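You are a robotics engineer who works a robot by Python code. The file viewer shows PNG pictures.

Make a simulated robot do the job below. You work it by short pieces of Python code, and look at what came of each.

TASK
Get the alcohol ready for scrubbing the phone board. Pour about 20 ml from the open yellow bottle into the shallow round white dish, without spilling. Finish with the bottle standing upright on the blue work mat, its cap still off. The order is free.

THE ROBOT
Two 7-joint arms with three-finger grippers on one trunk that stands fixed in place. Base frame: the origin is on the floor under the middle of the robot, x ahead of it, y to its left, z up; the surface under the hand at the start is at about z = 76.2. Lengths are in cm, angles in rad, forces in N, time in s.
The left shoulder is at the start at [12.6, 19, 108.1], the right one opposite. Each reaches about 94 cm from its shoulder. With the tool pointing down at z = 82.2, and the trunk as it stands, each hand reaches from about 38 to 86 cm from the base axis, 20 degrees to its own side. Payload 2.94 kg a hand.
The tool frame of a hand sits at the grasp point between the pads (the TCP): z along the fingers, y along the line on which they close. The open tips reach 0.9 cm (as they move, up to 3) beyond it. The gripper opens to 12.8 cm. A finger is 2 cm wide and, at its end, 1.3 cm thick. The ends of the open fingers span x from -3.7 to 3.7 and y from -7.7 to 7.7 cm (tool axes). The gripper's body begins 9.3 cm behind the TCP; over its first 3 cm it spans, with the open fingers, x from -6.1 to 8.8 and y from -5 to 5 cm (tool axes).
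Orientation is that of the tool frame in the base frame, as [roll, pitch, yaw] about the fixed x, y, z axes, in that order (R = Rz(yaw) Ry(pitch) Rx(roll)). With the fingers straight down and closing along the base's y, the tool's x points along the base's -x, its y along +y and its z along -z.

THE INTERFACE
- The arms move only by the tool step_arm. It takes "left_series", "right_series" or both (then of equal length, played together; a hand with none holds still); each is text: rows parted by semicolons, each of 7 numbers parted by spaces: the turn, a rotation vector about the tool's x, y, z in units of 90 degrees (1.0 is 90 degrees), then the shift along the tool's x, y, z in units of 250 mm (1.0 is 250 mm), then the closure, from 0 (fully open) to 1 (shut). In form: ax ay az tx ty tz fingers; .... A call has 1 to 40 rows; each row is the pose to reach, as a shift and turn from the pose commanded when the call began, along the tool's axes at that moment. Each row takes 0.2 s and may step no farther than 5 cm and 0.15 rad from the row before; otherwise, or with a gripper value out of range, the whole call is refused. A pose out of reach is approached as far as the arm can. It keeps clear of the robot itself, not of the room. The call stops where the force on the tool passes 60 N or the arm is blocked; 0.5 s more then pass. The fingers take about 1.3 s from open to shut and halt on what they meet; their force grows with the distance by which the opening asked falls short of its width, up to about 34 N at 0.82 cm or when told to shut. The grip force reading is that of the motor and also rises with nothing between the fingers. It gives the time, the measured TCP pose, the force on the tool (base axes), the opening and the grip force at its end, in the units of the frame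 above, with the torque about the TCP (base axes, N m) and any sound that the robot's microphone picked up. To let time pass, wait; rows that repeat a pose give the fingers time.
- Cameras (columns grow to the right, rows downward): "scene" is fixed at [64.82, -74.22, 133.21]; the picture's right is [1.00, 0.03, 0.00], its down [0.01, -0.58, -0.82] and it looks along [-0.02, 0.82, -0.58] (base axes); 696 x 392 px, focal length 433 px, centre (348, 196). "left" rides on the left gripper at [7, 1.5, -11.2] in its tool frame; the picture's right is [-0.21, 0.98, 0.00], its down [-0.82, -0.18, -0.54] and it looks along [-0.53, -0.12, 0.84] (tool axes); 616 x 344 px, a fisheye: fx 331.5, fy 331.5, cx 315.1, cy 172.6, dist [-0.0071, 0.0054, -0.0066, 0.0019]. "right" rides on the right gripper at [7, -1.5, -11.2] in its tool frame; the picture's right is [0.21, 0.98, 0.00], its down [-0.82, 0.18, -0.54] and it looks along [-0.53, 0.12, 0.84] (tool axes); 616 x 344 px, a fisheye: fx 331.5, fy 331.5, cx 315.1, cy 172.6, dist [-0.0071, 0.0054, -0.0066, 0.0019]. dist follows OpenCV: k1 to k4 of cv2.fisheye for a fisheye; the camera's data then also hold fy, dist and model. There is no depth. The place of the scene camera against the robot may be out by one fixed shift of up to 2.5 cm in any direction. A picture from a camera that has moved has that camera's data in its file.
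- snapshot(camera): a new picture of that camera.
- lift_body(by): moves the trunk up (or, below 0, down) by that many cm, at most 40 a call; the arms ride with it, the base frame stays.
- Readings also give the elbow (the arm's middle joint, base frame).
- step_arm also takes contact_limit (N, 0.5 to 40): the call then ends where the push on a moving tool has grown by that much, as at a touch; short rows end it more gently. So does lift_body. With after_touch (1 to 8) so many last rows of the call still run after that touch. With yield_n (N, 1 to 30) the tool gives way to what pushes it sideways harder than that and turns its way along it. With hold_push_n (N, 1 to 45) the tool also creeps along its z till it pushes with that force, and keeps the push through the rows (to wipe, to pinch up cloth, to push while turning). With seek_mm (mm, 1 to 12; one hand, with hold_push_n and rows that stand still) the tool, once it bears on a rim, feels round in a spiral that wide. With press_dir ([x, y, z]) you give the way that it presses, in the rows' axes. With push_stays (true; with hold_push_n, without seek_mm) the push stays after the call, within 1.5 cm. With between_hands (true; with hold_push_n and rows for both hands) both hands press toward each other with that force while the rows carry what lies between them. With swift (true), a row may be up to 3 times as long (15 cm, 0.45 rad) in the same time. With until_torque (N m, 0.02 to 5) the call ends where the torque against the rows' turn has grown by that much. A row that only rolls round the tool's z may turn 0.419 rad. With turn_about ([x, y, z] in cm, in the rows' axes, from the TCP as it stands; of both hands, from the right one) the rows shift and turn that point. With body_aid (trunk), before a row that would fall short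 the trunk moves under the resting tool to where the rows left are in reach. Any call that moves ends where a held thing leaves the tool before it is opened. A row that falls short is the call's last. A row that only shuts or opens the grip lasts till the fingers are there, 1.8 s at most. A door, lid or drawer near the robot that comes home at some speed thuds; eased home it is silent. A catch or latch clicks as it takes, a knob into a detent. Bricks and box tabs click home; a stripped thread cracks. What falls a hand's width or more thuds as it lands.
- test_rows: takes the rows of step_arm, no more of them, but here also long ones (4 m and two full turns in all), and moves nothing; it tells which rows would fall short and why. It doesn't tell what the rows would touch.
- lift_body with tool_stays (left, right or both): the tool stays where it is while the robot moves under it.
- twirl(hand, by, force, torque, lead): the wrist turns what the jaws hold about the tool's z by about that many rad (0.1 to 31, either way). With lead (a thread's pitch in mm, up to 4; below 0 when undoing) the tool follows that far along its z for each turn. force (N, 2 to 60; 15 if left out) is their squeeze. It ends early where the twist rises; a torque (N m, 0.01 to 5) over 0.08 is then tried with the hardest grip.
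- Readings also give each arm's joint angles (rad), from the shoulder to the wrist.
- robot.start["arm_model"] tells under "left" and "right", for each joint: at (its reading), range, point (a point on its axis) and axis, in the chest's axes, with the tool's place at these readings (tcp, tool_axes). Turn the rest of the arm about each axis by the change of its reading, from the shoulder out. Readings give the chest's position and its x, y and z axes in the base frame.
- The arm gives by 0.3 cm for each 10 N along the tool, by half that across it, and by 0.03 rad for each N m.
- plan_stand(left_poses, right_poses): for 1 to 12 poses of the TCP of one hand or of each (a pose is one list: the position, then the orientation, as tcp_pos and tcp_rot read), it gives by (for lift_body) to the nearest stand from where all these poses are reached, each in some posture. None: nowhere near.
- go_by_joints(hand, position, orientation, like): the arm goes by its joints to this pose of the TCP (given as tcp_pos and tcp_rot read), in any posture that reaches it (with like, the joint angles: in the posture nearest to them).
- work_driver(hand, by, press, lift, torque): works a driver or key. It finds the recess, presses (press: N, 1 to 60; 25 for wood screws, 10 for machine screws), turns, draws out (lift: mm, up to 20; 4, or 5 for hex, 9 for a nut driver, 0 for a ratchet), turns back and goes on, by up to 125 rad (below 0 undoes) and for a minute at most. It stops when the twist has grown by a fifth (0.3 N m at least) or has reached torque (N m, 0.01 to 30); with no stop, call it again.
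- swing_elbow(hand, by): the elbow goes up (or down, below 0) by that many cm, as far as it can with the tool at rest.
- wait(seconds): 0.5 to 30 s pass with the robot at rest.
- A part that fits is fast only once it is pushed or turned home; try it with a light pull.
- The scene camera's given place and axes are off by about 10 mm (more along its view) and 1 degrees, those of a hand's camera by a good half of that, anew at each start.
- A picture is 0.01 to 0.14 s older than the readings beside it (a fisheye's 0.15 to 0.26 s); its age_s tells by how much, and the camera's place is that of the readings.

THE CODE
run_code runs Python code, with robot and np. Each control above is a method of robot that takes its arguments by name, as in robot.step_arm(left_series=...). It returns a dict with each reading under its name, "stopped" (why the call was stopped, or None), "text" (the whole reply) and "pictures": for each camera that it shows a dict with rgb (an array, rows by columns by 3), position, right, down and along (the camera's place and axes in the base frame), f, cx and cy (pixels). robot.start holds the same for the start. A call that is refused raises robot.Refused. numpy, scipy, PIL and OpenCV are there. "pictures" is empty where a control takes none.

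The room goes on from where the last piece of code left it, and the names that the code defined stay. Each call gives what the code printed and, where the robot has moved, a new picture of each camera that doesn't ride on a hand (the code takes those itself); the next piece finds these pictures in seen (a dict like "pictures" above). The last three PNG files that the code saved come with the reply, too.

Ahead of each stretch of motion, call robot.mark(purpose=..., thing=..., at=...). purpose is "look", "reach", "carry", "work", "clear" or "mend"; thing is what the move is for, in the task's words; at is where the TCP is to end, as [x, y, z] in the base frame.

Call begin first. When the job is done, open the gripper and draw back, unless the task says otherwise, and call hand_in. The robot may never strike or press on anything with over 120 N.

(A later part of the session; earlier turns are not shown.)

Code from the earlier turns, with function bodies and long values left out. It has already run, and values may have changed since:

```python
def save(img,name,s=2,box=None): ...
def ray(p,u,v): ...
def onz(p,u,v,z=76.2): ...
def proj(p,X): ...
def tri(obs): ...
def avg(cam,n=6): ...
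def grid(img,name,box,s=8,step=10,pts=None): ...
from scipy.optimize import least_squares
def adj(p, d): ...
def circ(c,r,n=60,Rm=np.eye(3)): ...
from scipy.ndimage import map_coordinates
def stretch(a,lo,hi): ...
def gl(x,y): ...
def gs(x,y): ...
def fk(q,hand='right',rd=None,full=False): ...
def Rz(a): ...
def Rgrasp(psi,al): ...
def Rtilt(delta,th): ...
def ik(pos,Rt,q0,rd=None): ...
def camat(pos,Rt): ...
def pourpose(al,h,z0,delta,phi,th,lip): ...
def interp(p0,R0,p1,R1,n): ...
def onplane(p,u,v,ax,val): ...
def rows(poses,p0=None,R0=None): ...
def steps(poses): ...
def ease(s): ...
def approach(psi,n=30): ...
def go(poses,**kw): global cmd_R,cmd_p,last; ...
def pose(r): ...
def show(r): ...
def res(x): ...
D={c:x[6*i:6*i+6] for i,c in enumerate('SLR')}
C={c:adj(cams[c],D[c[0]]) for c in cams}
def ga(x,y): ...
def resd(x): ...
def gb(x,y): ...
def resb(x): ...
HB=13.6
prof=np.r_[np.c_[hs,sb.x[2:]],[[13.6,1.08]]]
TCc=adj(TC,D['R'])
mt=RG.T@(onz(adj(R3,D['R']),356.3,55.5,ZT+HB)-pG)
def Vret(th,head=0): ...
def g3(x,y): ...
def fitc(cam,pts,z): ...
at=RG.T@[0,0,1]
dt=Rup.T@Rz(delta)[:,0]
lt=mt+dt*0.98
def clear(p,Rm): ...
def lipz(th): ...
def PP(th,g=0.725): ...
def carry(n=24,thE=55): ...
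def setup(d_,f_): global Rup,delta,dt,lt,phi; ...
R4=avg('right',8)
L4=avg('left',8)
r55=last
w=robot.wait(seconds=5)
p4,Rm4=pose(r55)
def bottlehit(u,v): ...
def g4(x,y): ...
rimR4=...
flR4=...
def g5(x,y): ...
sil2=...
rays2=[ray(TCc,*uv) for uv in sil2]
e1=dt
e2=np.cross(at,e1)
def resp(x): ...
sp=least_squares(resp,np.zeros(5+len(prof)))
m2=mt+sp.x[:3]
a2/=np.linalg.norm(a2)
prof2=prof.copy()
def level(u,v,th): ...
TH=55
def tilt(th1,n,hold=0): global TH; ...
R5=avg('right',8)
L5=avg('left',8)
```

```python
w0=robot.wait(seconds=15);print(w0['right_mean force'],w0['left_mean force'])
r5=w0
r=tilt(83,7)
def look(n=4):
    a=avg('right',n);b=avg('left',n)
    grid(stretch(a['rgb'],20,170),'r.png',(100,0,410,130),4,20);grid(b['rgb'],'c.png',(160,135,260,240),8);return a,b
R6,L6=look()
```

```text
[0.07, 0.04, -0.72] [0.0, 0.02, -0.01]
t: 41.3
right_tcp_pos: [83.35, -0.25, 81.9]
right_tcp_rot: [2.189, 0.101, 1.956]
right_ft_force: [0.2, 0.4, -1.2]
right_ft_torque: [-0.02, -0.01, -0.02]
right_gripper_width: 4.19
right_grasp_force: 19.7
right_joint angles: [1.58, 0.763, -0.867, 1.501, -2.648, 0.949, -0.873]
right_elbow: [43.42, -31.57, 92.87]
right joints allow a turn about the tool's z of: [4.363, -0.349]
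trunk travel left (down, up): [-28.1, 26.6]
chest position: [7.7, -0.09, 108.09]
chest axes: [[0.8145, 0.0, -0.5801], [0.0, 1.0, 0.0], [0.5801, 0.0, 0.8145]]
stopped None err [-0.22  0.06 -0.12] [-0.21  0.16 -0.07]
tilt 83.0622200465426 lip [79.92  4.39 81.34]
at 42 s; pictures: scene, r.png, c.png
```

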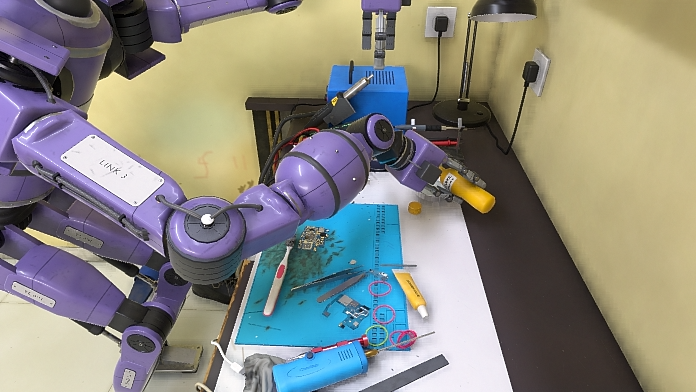

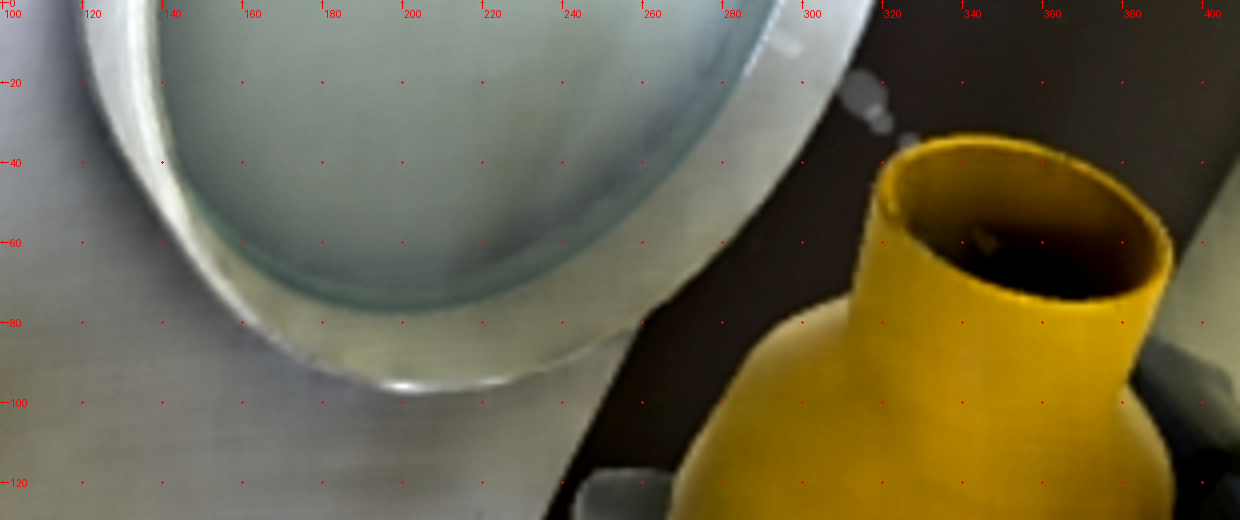

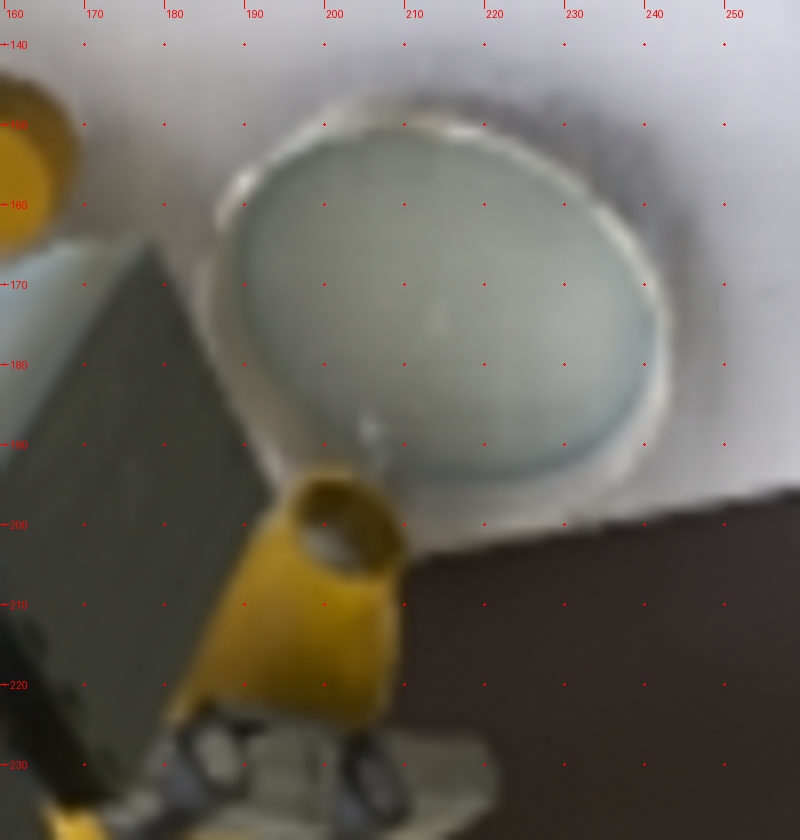

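```python
w=robot.wait(seconds=1);print(w['t'],w['right_mean force'])
R7,L7=look(2)
def wallmap(pic,cx=79.45,cy=4.84,az=np.radians(np.arange(-120,21,0.5)),zs=np.arange(78.3,76.2,-0.01)):
    cam=adj(pic,D['R']);A,Z=np.meshgrid(az,zs);rr=3.73+(Z-77.09)*(4.03-3.73)/0.76
    uv=proj(cam,np.c_[(cx+rr*np.cos(A)).ravel(),(cy+rr*np.sin(A)).ravel(),Z.ravel()])
    return np.stack([map_coordinates(pic['rgb'][...,k].astype(float),[uv[:,1],uv[:,0]],order=1).reshape(Z.shape) for k in range(3)],-1)
save(stretch(np.vstack([wallmap(p) for p in (R4,R5,R6,R7)]),40,160).repeat(3,1),'w.png',1)
```

```text
43.0 [0.04, 0.0, -0.42]
at 43 s; pictures: scene, r.png, c.png, w.png
```

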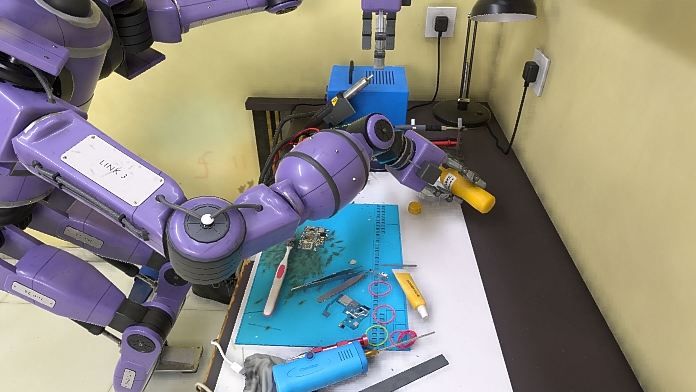

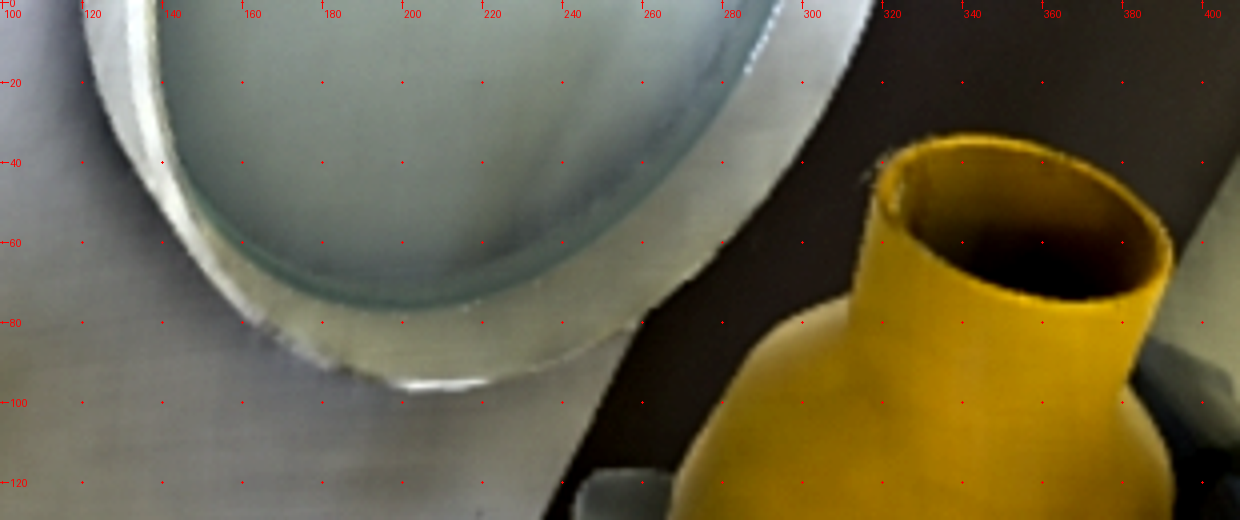

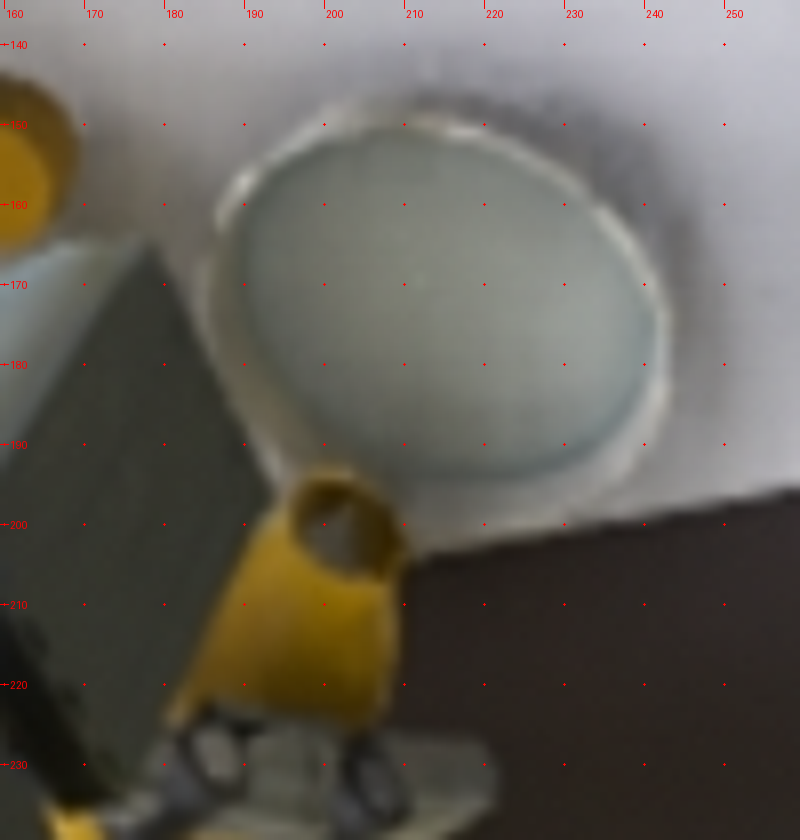

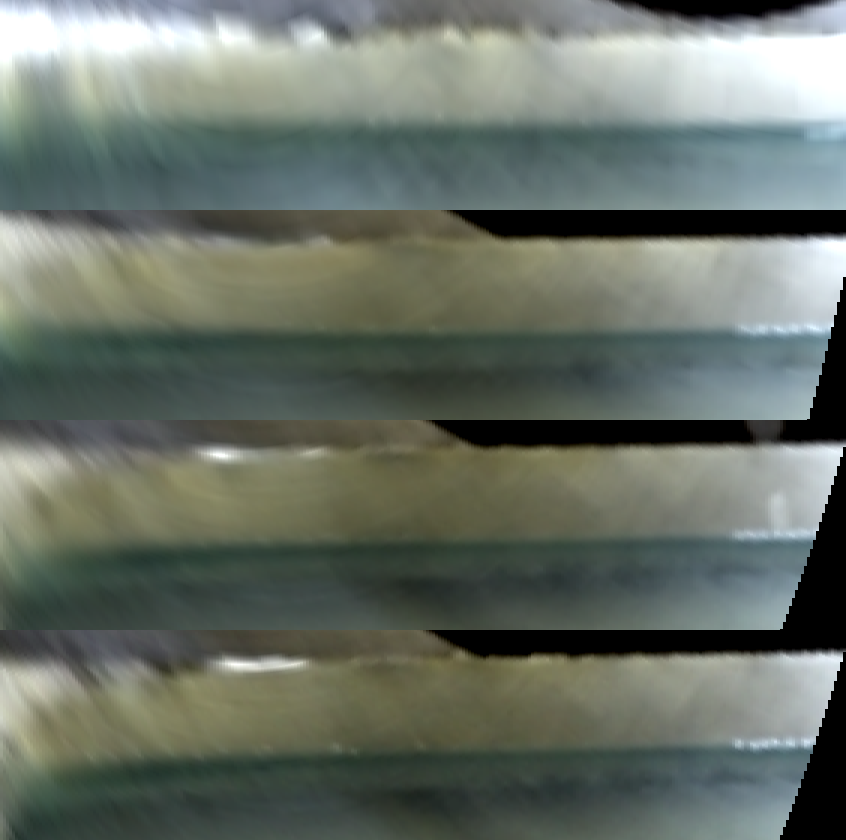

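```python
r=tilt(85,5)
seq=[(avg('right',1),avg('left',1))]
for i in range(3):
    w=robot.wait(seconds=1);seq.append((avg('right',1),avg('left',1)));print(w['t'])
def strip(seq):
    save(stretch(np.vstack([a['rgb'][0:110,100:410] for a,b in seq]),20,170),'r.png',3)
    save(stretch(np.hstack([b['rgb'][140:215,178:250] for a,b in seq]),50,210),'c.png',5)
    save(stretch(np.vstack([wallmap(a) for a,b in seq]),40,160).repeat(3,1),'w.png',1)
strip(seq)
```

```text
t: 44.2
right_tcp_pos: [83.49, -0.23, 81.96]
right_tcp_rot: [2.177, 0.126, 1.955]
right_ft_force: [0.4, -0.1, -0.6]
right_ft_torque: [-0.03, 0.01, 0.0]
right_gripper_width: 4.19
right_grasp_force: 19.4
right_joint angles: [1.578, 0.761, -0.874, 1.506, -2.683, 0.955, -0.867]
right_elbow: [43.5, -31.86, 92.91]
right joints allow a turn about the tool's z of: [4.363, -0.349]
trunk travel left (down, up): [-28.1, 26.6]
chest position: [7.71, -0.09, 108.09]
chest axes: [[0.8145, 0.0, -0.5802], [0.0, 1.0, 0.0], [0.5802, 0.0, 0.8145]]
stopped None err [-0.07  0.06 -0.1 ] [ 0.25  0.27 -0.05]
tilt 84.6351650099032 lip [80.07  4.4  81.24]
45.6
46.8
48.2
at 48 s; pictures: scene, r.png, c.png, w.png
```

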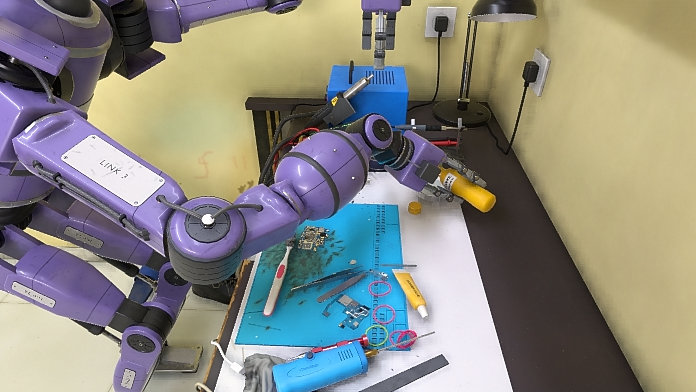

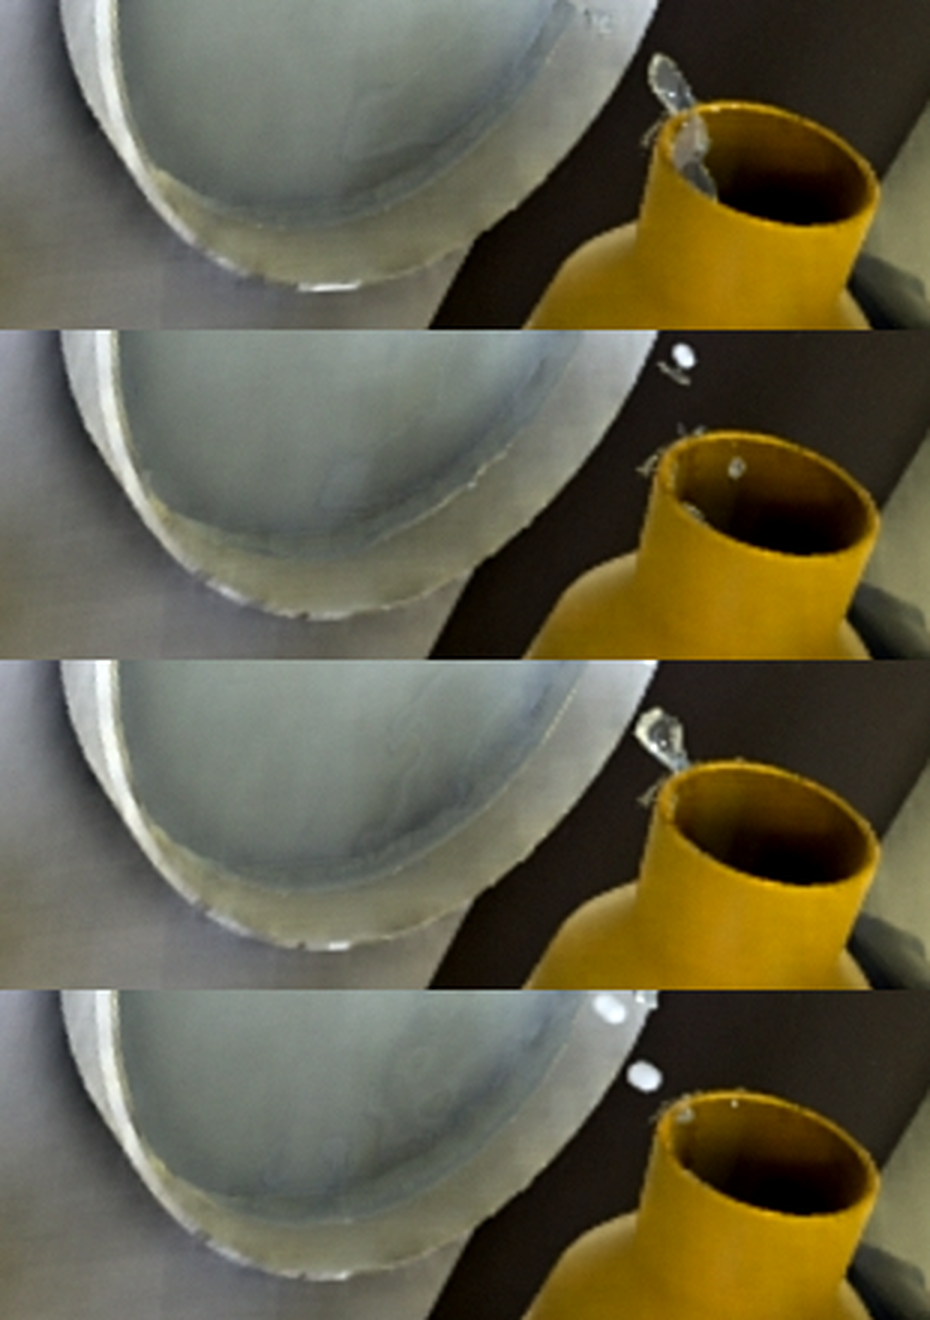

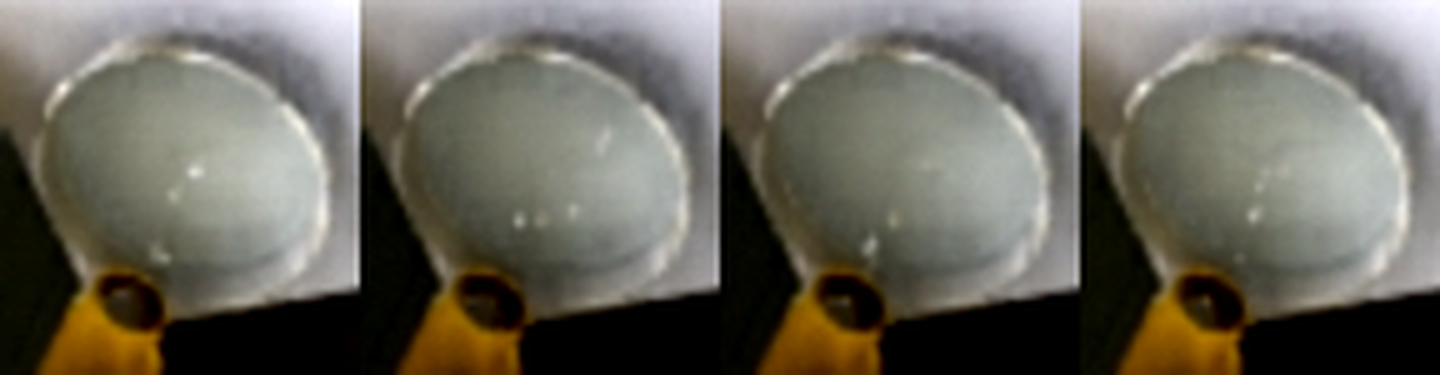

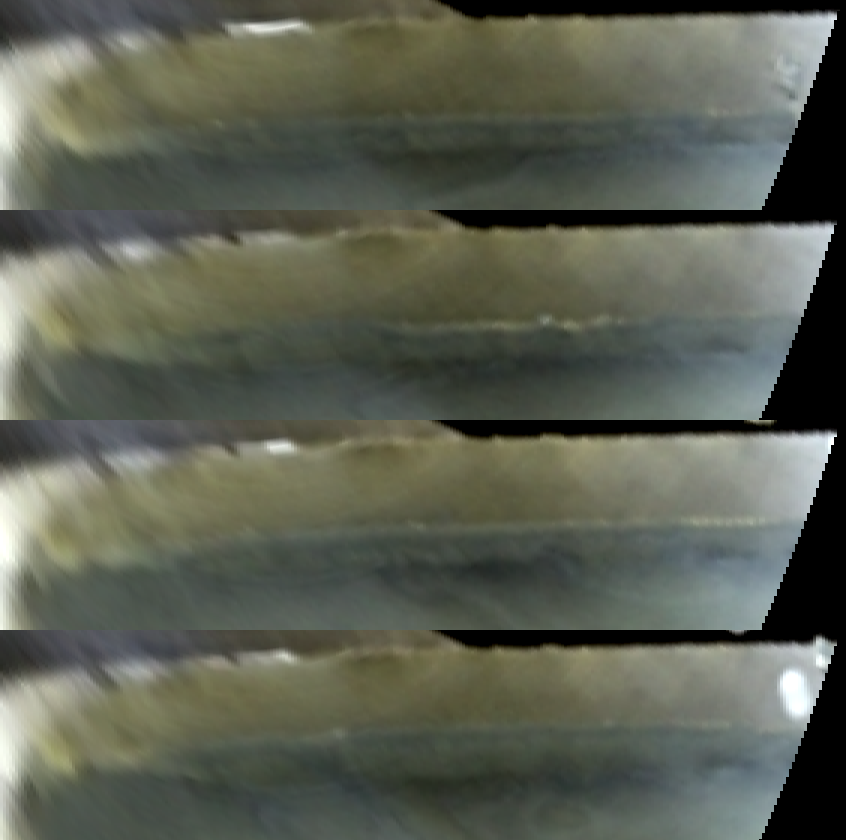

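```python
from scipy.ndimage import gaussian_filter1d
def gap(pic):
    az=np.radians(np.arange(-35,5,0.5));zs=np.arange(78.5,76.4,-0.01)
    M=wallmap(pic,az=az,zs=zs);out=[]
    for j in range(0,80,20):
        pr=M[:,j:j+20].mean(1)
        g=gaussian_filter1d(pr.mean(1),2,order=1);k=np.argmax(g[:90])
        c=gaussian_filter1d(pr[:,0],3,order=1);k2=k+20+np.argmin(c[k+20:k+112])
        c3=gaussian_filter1d(pr[:,0]-pr[:,1:].mean(1),4,order=1);k3=k+20+np.argmin(c3[k+20:k+112])
        out.append((zs[k],zs[k]-zs[k2],zs[k]-zs[k3]))
    return np.median(out,0)
w=robot.wait(seconds=0.5);print(w['t']);seq.append((avg('right',1),avg('left',1)))
for p in [R4,R5,R6,R7]+[a for a,b in seq]: print(gap(p))
strip(seq[-3:])
```

```text
52.1
[78.14  0.96  1.07]
[78.03  0.94  0.92]
[78.05  0.94  0.91]
[78.05  0.94  0.91]
[78.14  1.04  1.01]
[78.14  0.98  0.97]
[78.15  0.93  0.91]
[78.15  0.82  0.8 ]
[78.15  0.82  0.8 ]
at 52 s; pictures: scene, r.png, c.png, w.png
```

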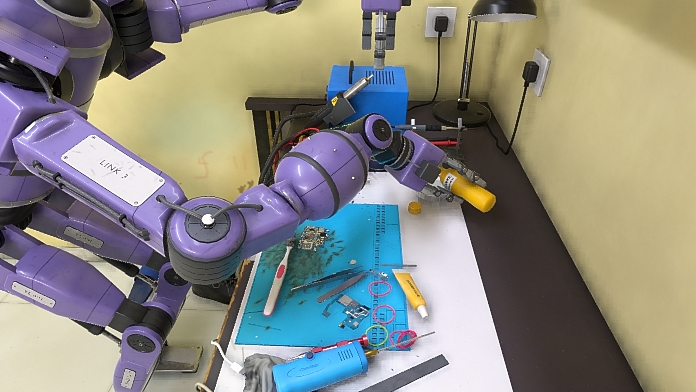

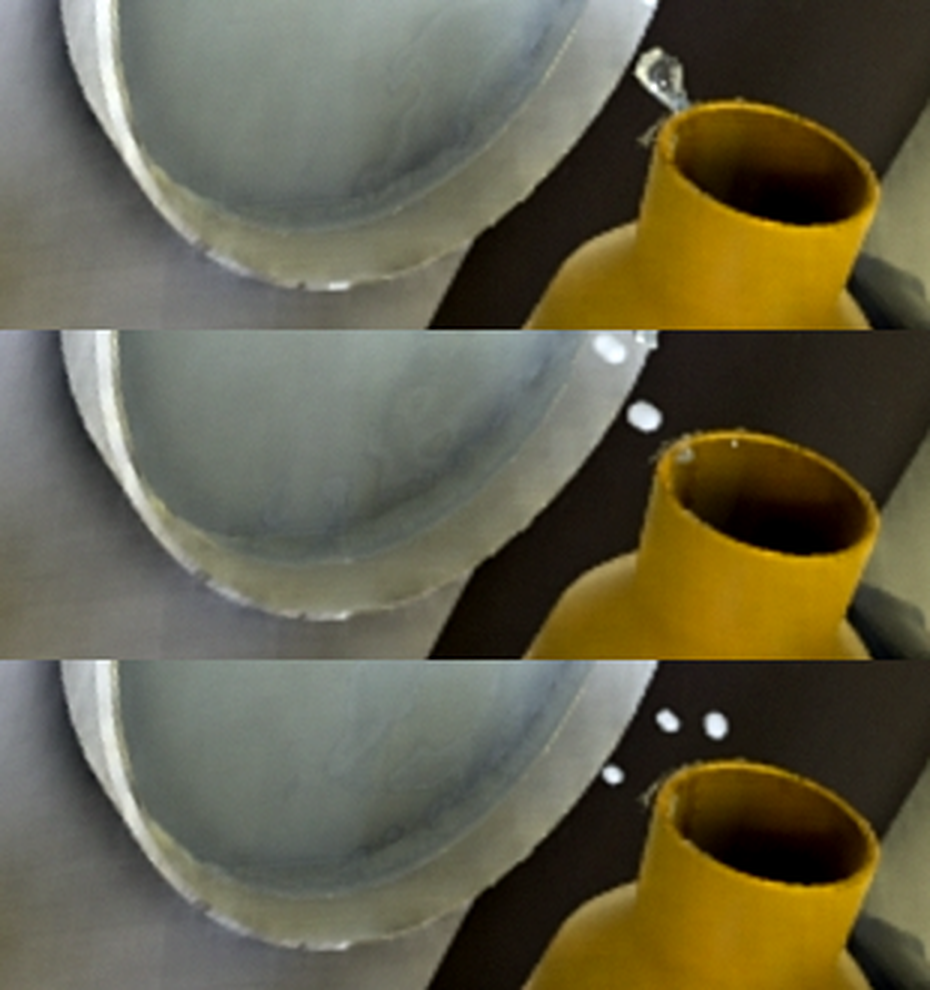

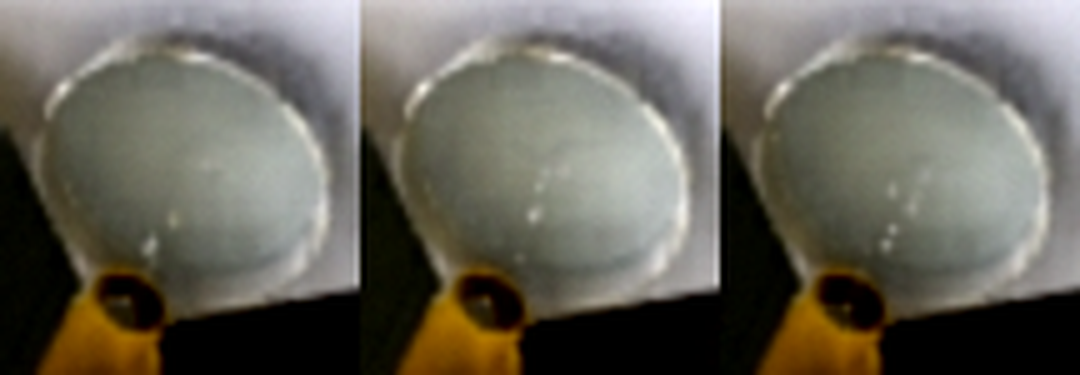

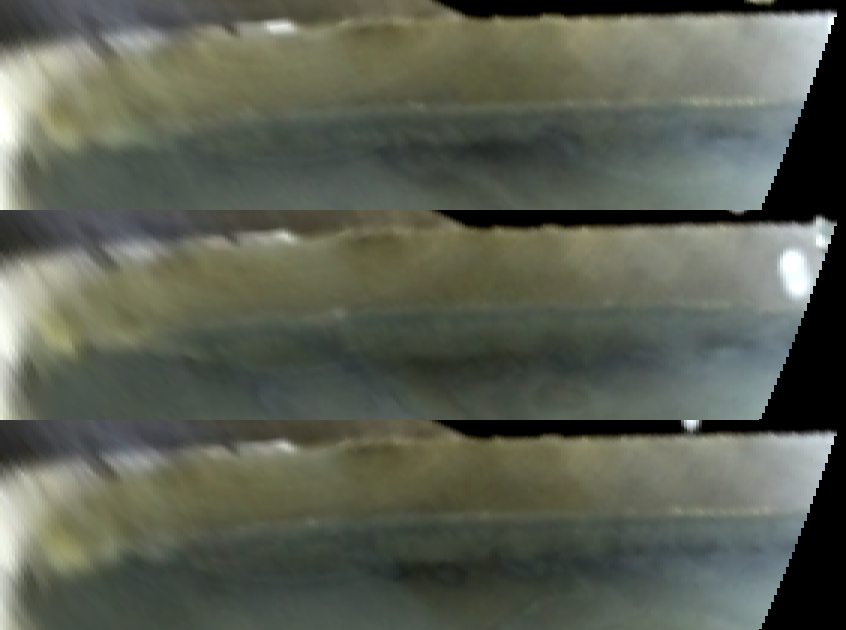

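```python
def tl(r): return np.degrees(np.arccos((pose(r)[1]@at)[2]))
print('before',tl(w),gap(avg('right',1)))
r=tilt(86.5,5)
seq2=[(avg('right',1),avg('left',1))];print(gap(seq2[-1][0]))
for i in range(3):
    w=robot.wait(seconds=1.2);seq2.append((avg('right',1),avg('left',1)));print(w['t'],tl(w),gap(seq2[-1][0]))
strip(seq2)
```

```text
before 84.6351650099032 [78.15  0.82  0.8 ]
t: 56.7
right_tcp_pos: [83.47, -0.32, 82.05]
right_tcp_rot: [2.169, 0.156, 1.953]
right_ft_force: [1.0, -1.0, -1.2]
right_ft_torque: [0.02, -0.05, 0.04]
right_gripper_width: 4.19
right_grasp_force: 19.4
right_joint angles: [1.58, 0.757, -0.881, 1.511, -2.712, 0.962, -0.866]
right_elbow: [43.3, -31.73, 92.98]
right joints allow a turn about the tool's z of: [4.189, -0.349]
trunk travel left (down, up): [-28.1, 26.6]
chest position: [7.7, -0.09, 108.09]
chest axes: [[0.8145, 0.0, -0.5802], [0.0, 1.0, 0.0], [0.5802, 0.0, 0.8145]]
stopped None err [-0.08 -0.05 -0.11] [-0.03  0.17 -0.1 ]
tilt 86.41021360812493 lip [80.07  4.29 81.15]
[78.06  0.72  0.71]
58.2 86.41021360812493 [78.15  0.66  0.65]
59.6 86.41021360812493 [78.15  0.71  0.68]
61.1 86.41021360812493 [78.15  0.69  0.67]
at 61 s; pictures: scene, r.png, c.png, w.png
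```

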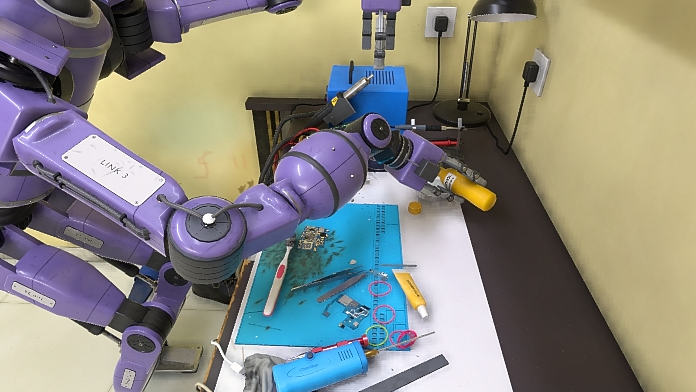

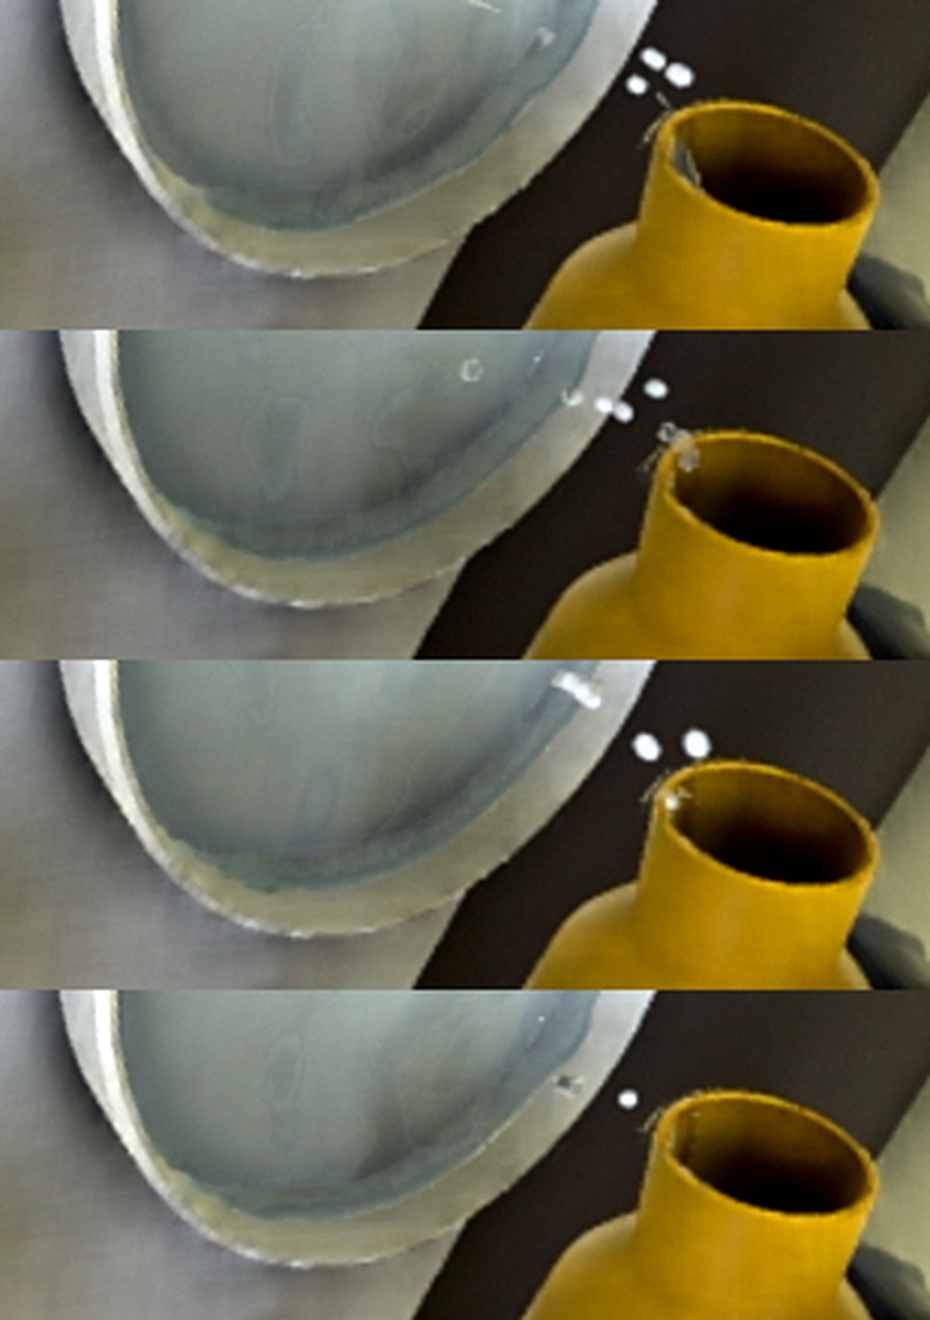

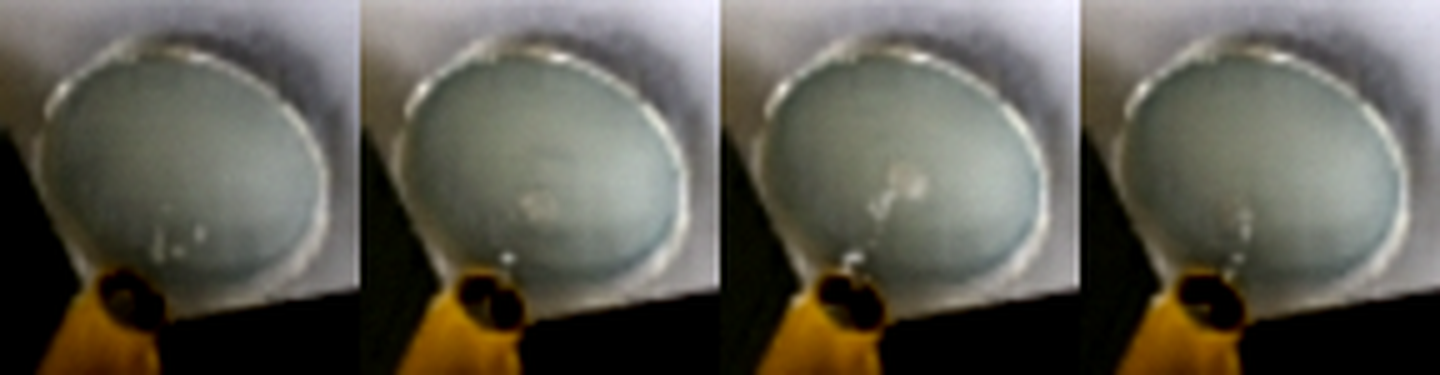

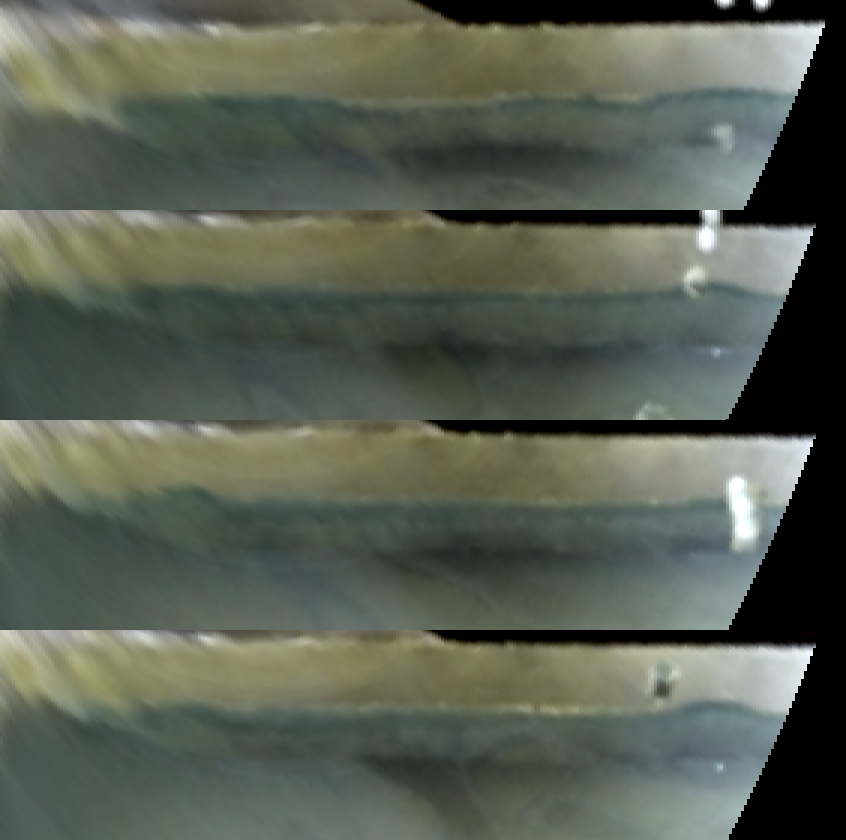

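```python
seq3=[];F=[]
for i in range(4):
    w=robot.wait(seconds=2.5 if i else 0.5);seq3.append((avg('right',1),avg('left',1)));g=gap(seq3[-1][0]);print(w['t'],tl(w),g,w['right_mean force'])
    if g[1]<0.5: break
strip(seq3)
```

```text
65.0 86.41021360812493 [78.15  0.59  0.58] [-0.07, 0.07, -0.16]
67.8 86.41021360812493 [78.15  0.56  0.55] [0.12, 0.01, -0.59]
70.6 86.41021360812493 [78.15  0.56  0.55] [0.12, 0.0, -0.57]
73.3 86.41021360812493 [78.16  0.58  0.56] [0.1, 0.08, -0.64]
at 74 s; pictures: scene, r.png, c.png, w.png
```

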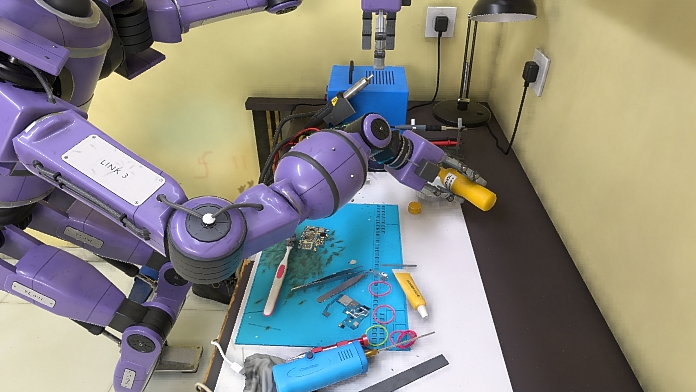

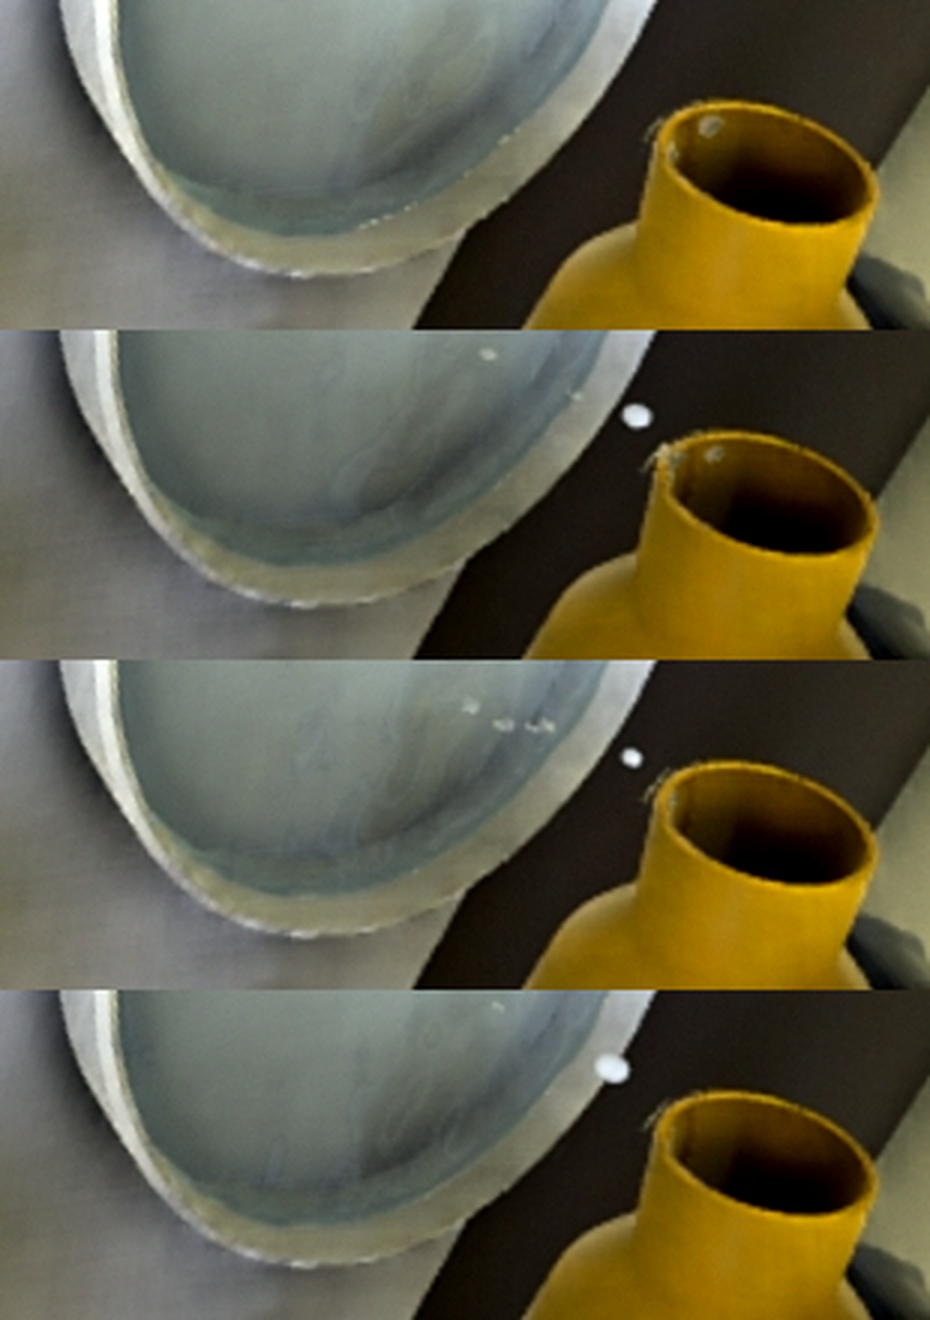

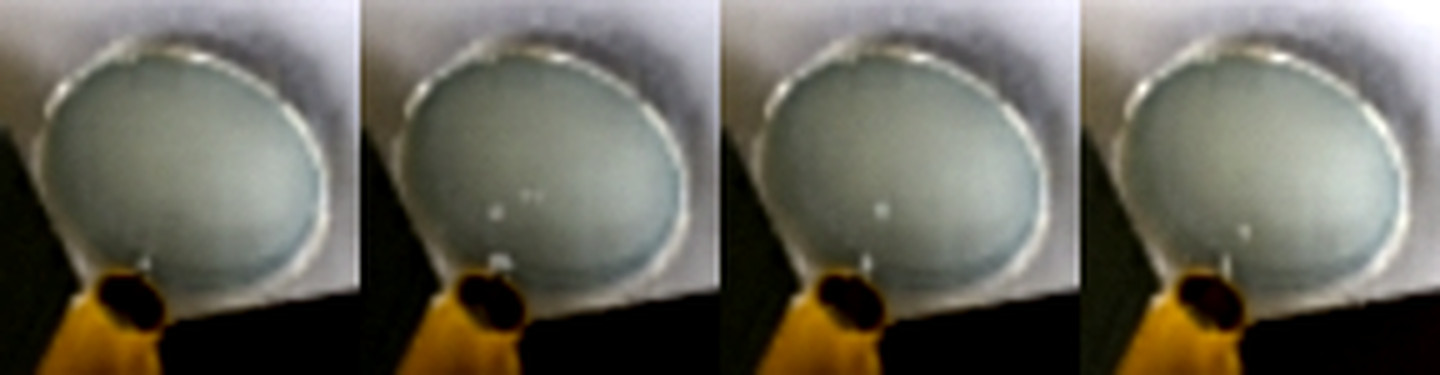

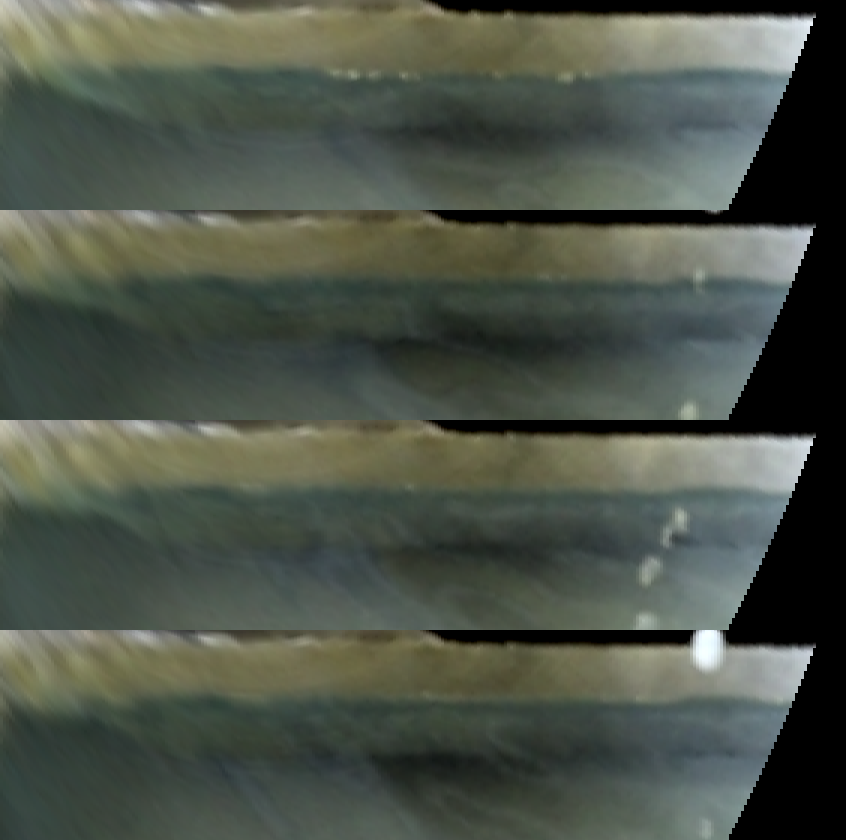

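```python
robot.mark(purpose='work',thing='end the pour: tilt the yellow bottle back over the white dish',at=[float(v) for v in PP(55)[0]])
r=tilt(55,16)
w=robot.wait(seconds=3);print(w['t'],w['right_mean force'],tl(w),tl(r55))
R8=avg('right',4);L8=avg('left',4)
print(gap(R8),gap(R4))
save(R8['rgb'],'r.png')
grid(stretch(R8['rgb'],60,220),'a.png',(95,0,270,145),7)
grid(R8['rgb'],'b.png',(250,200,360,290),9)
```

```text
t: 77.2
right_tcp_pos: [83.24, 0.09, 83.76]
right_tcp_rot: [2.342, -0.36, 1.933]
right_ft_force: [-0.1, -0.2, 0.0]
right_ft_torque: [-0.02, 0.0, -0.02]
right_gripper_width: 4.19
right_grasp_force: 19.0
right_joint angles: [1.597, 0.782, -0.73, 1.37, -2.101, 0.908, -0.99]
right_elbow: [43.72, -32.62, 94.3]
right joints allow a turn about the tool's z of: [4.712, -0.698]
trunk travel left (down, up): [-28.1, 26.6]
chest position: [7.7, -0.09, 108.09]
chest axes: [[0.8145, 0.0, -0.5801], [0.0, 1.0, 0.0], [0.5801, 0.0, 0.8145]]
stopped None err [-0.07  0.08 -0.13] [-0.35 -0.02 -0.1 ]
tilt 55.28065268424124 lip [80.08  4.43 85.95]
80.2 [0.03, 0.01, -0.53] 55.28065268424124 54.686661608162346
[78.26  0.62  0.61] [78.14  0.96  1.07]
at 80 s; pictures: scene, r.png, a.png, b.png
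```

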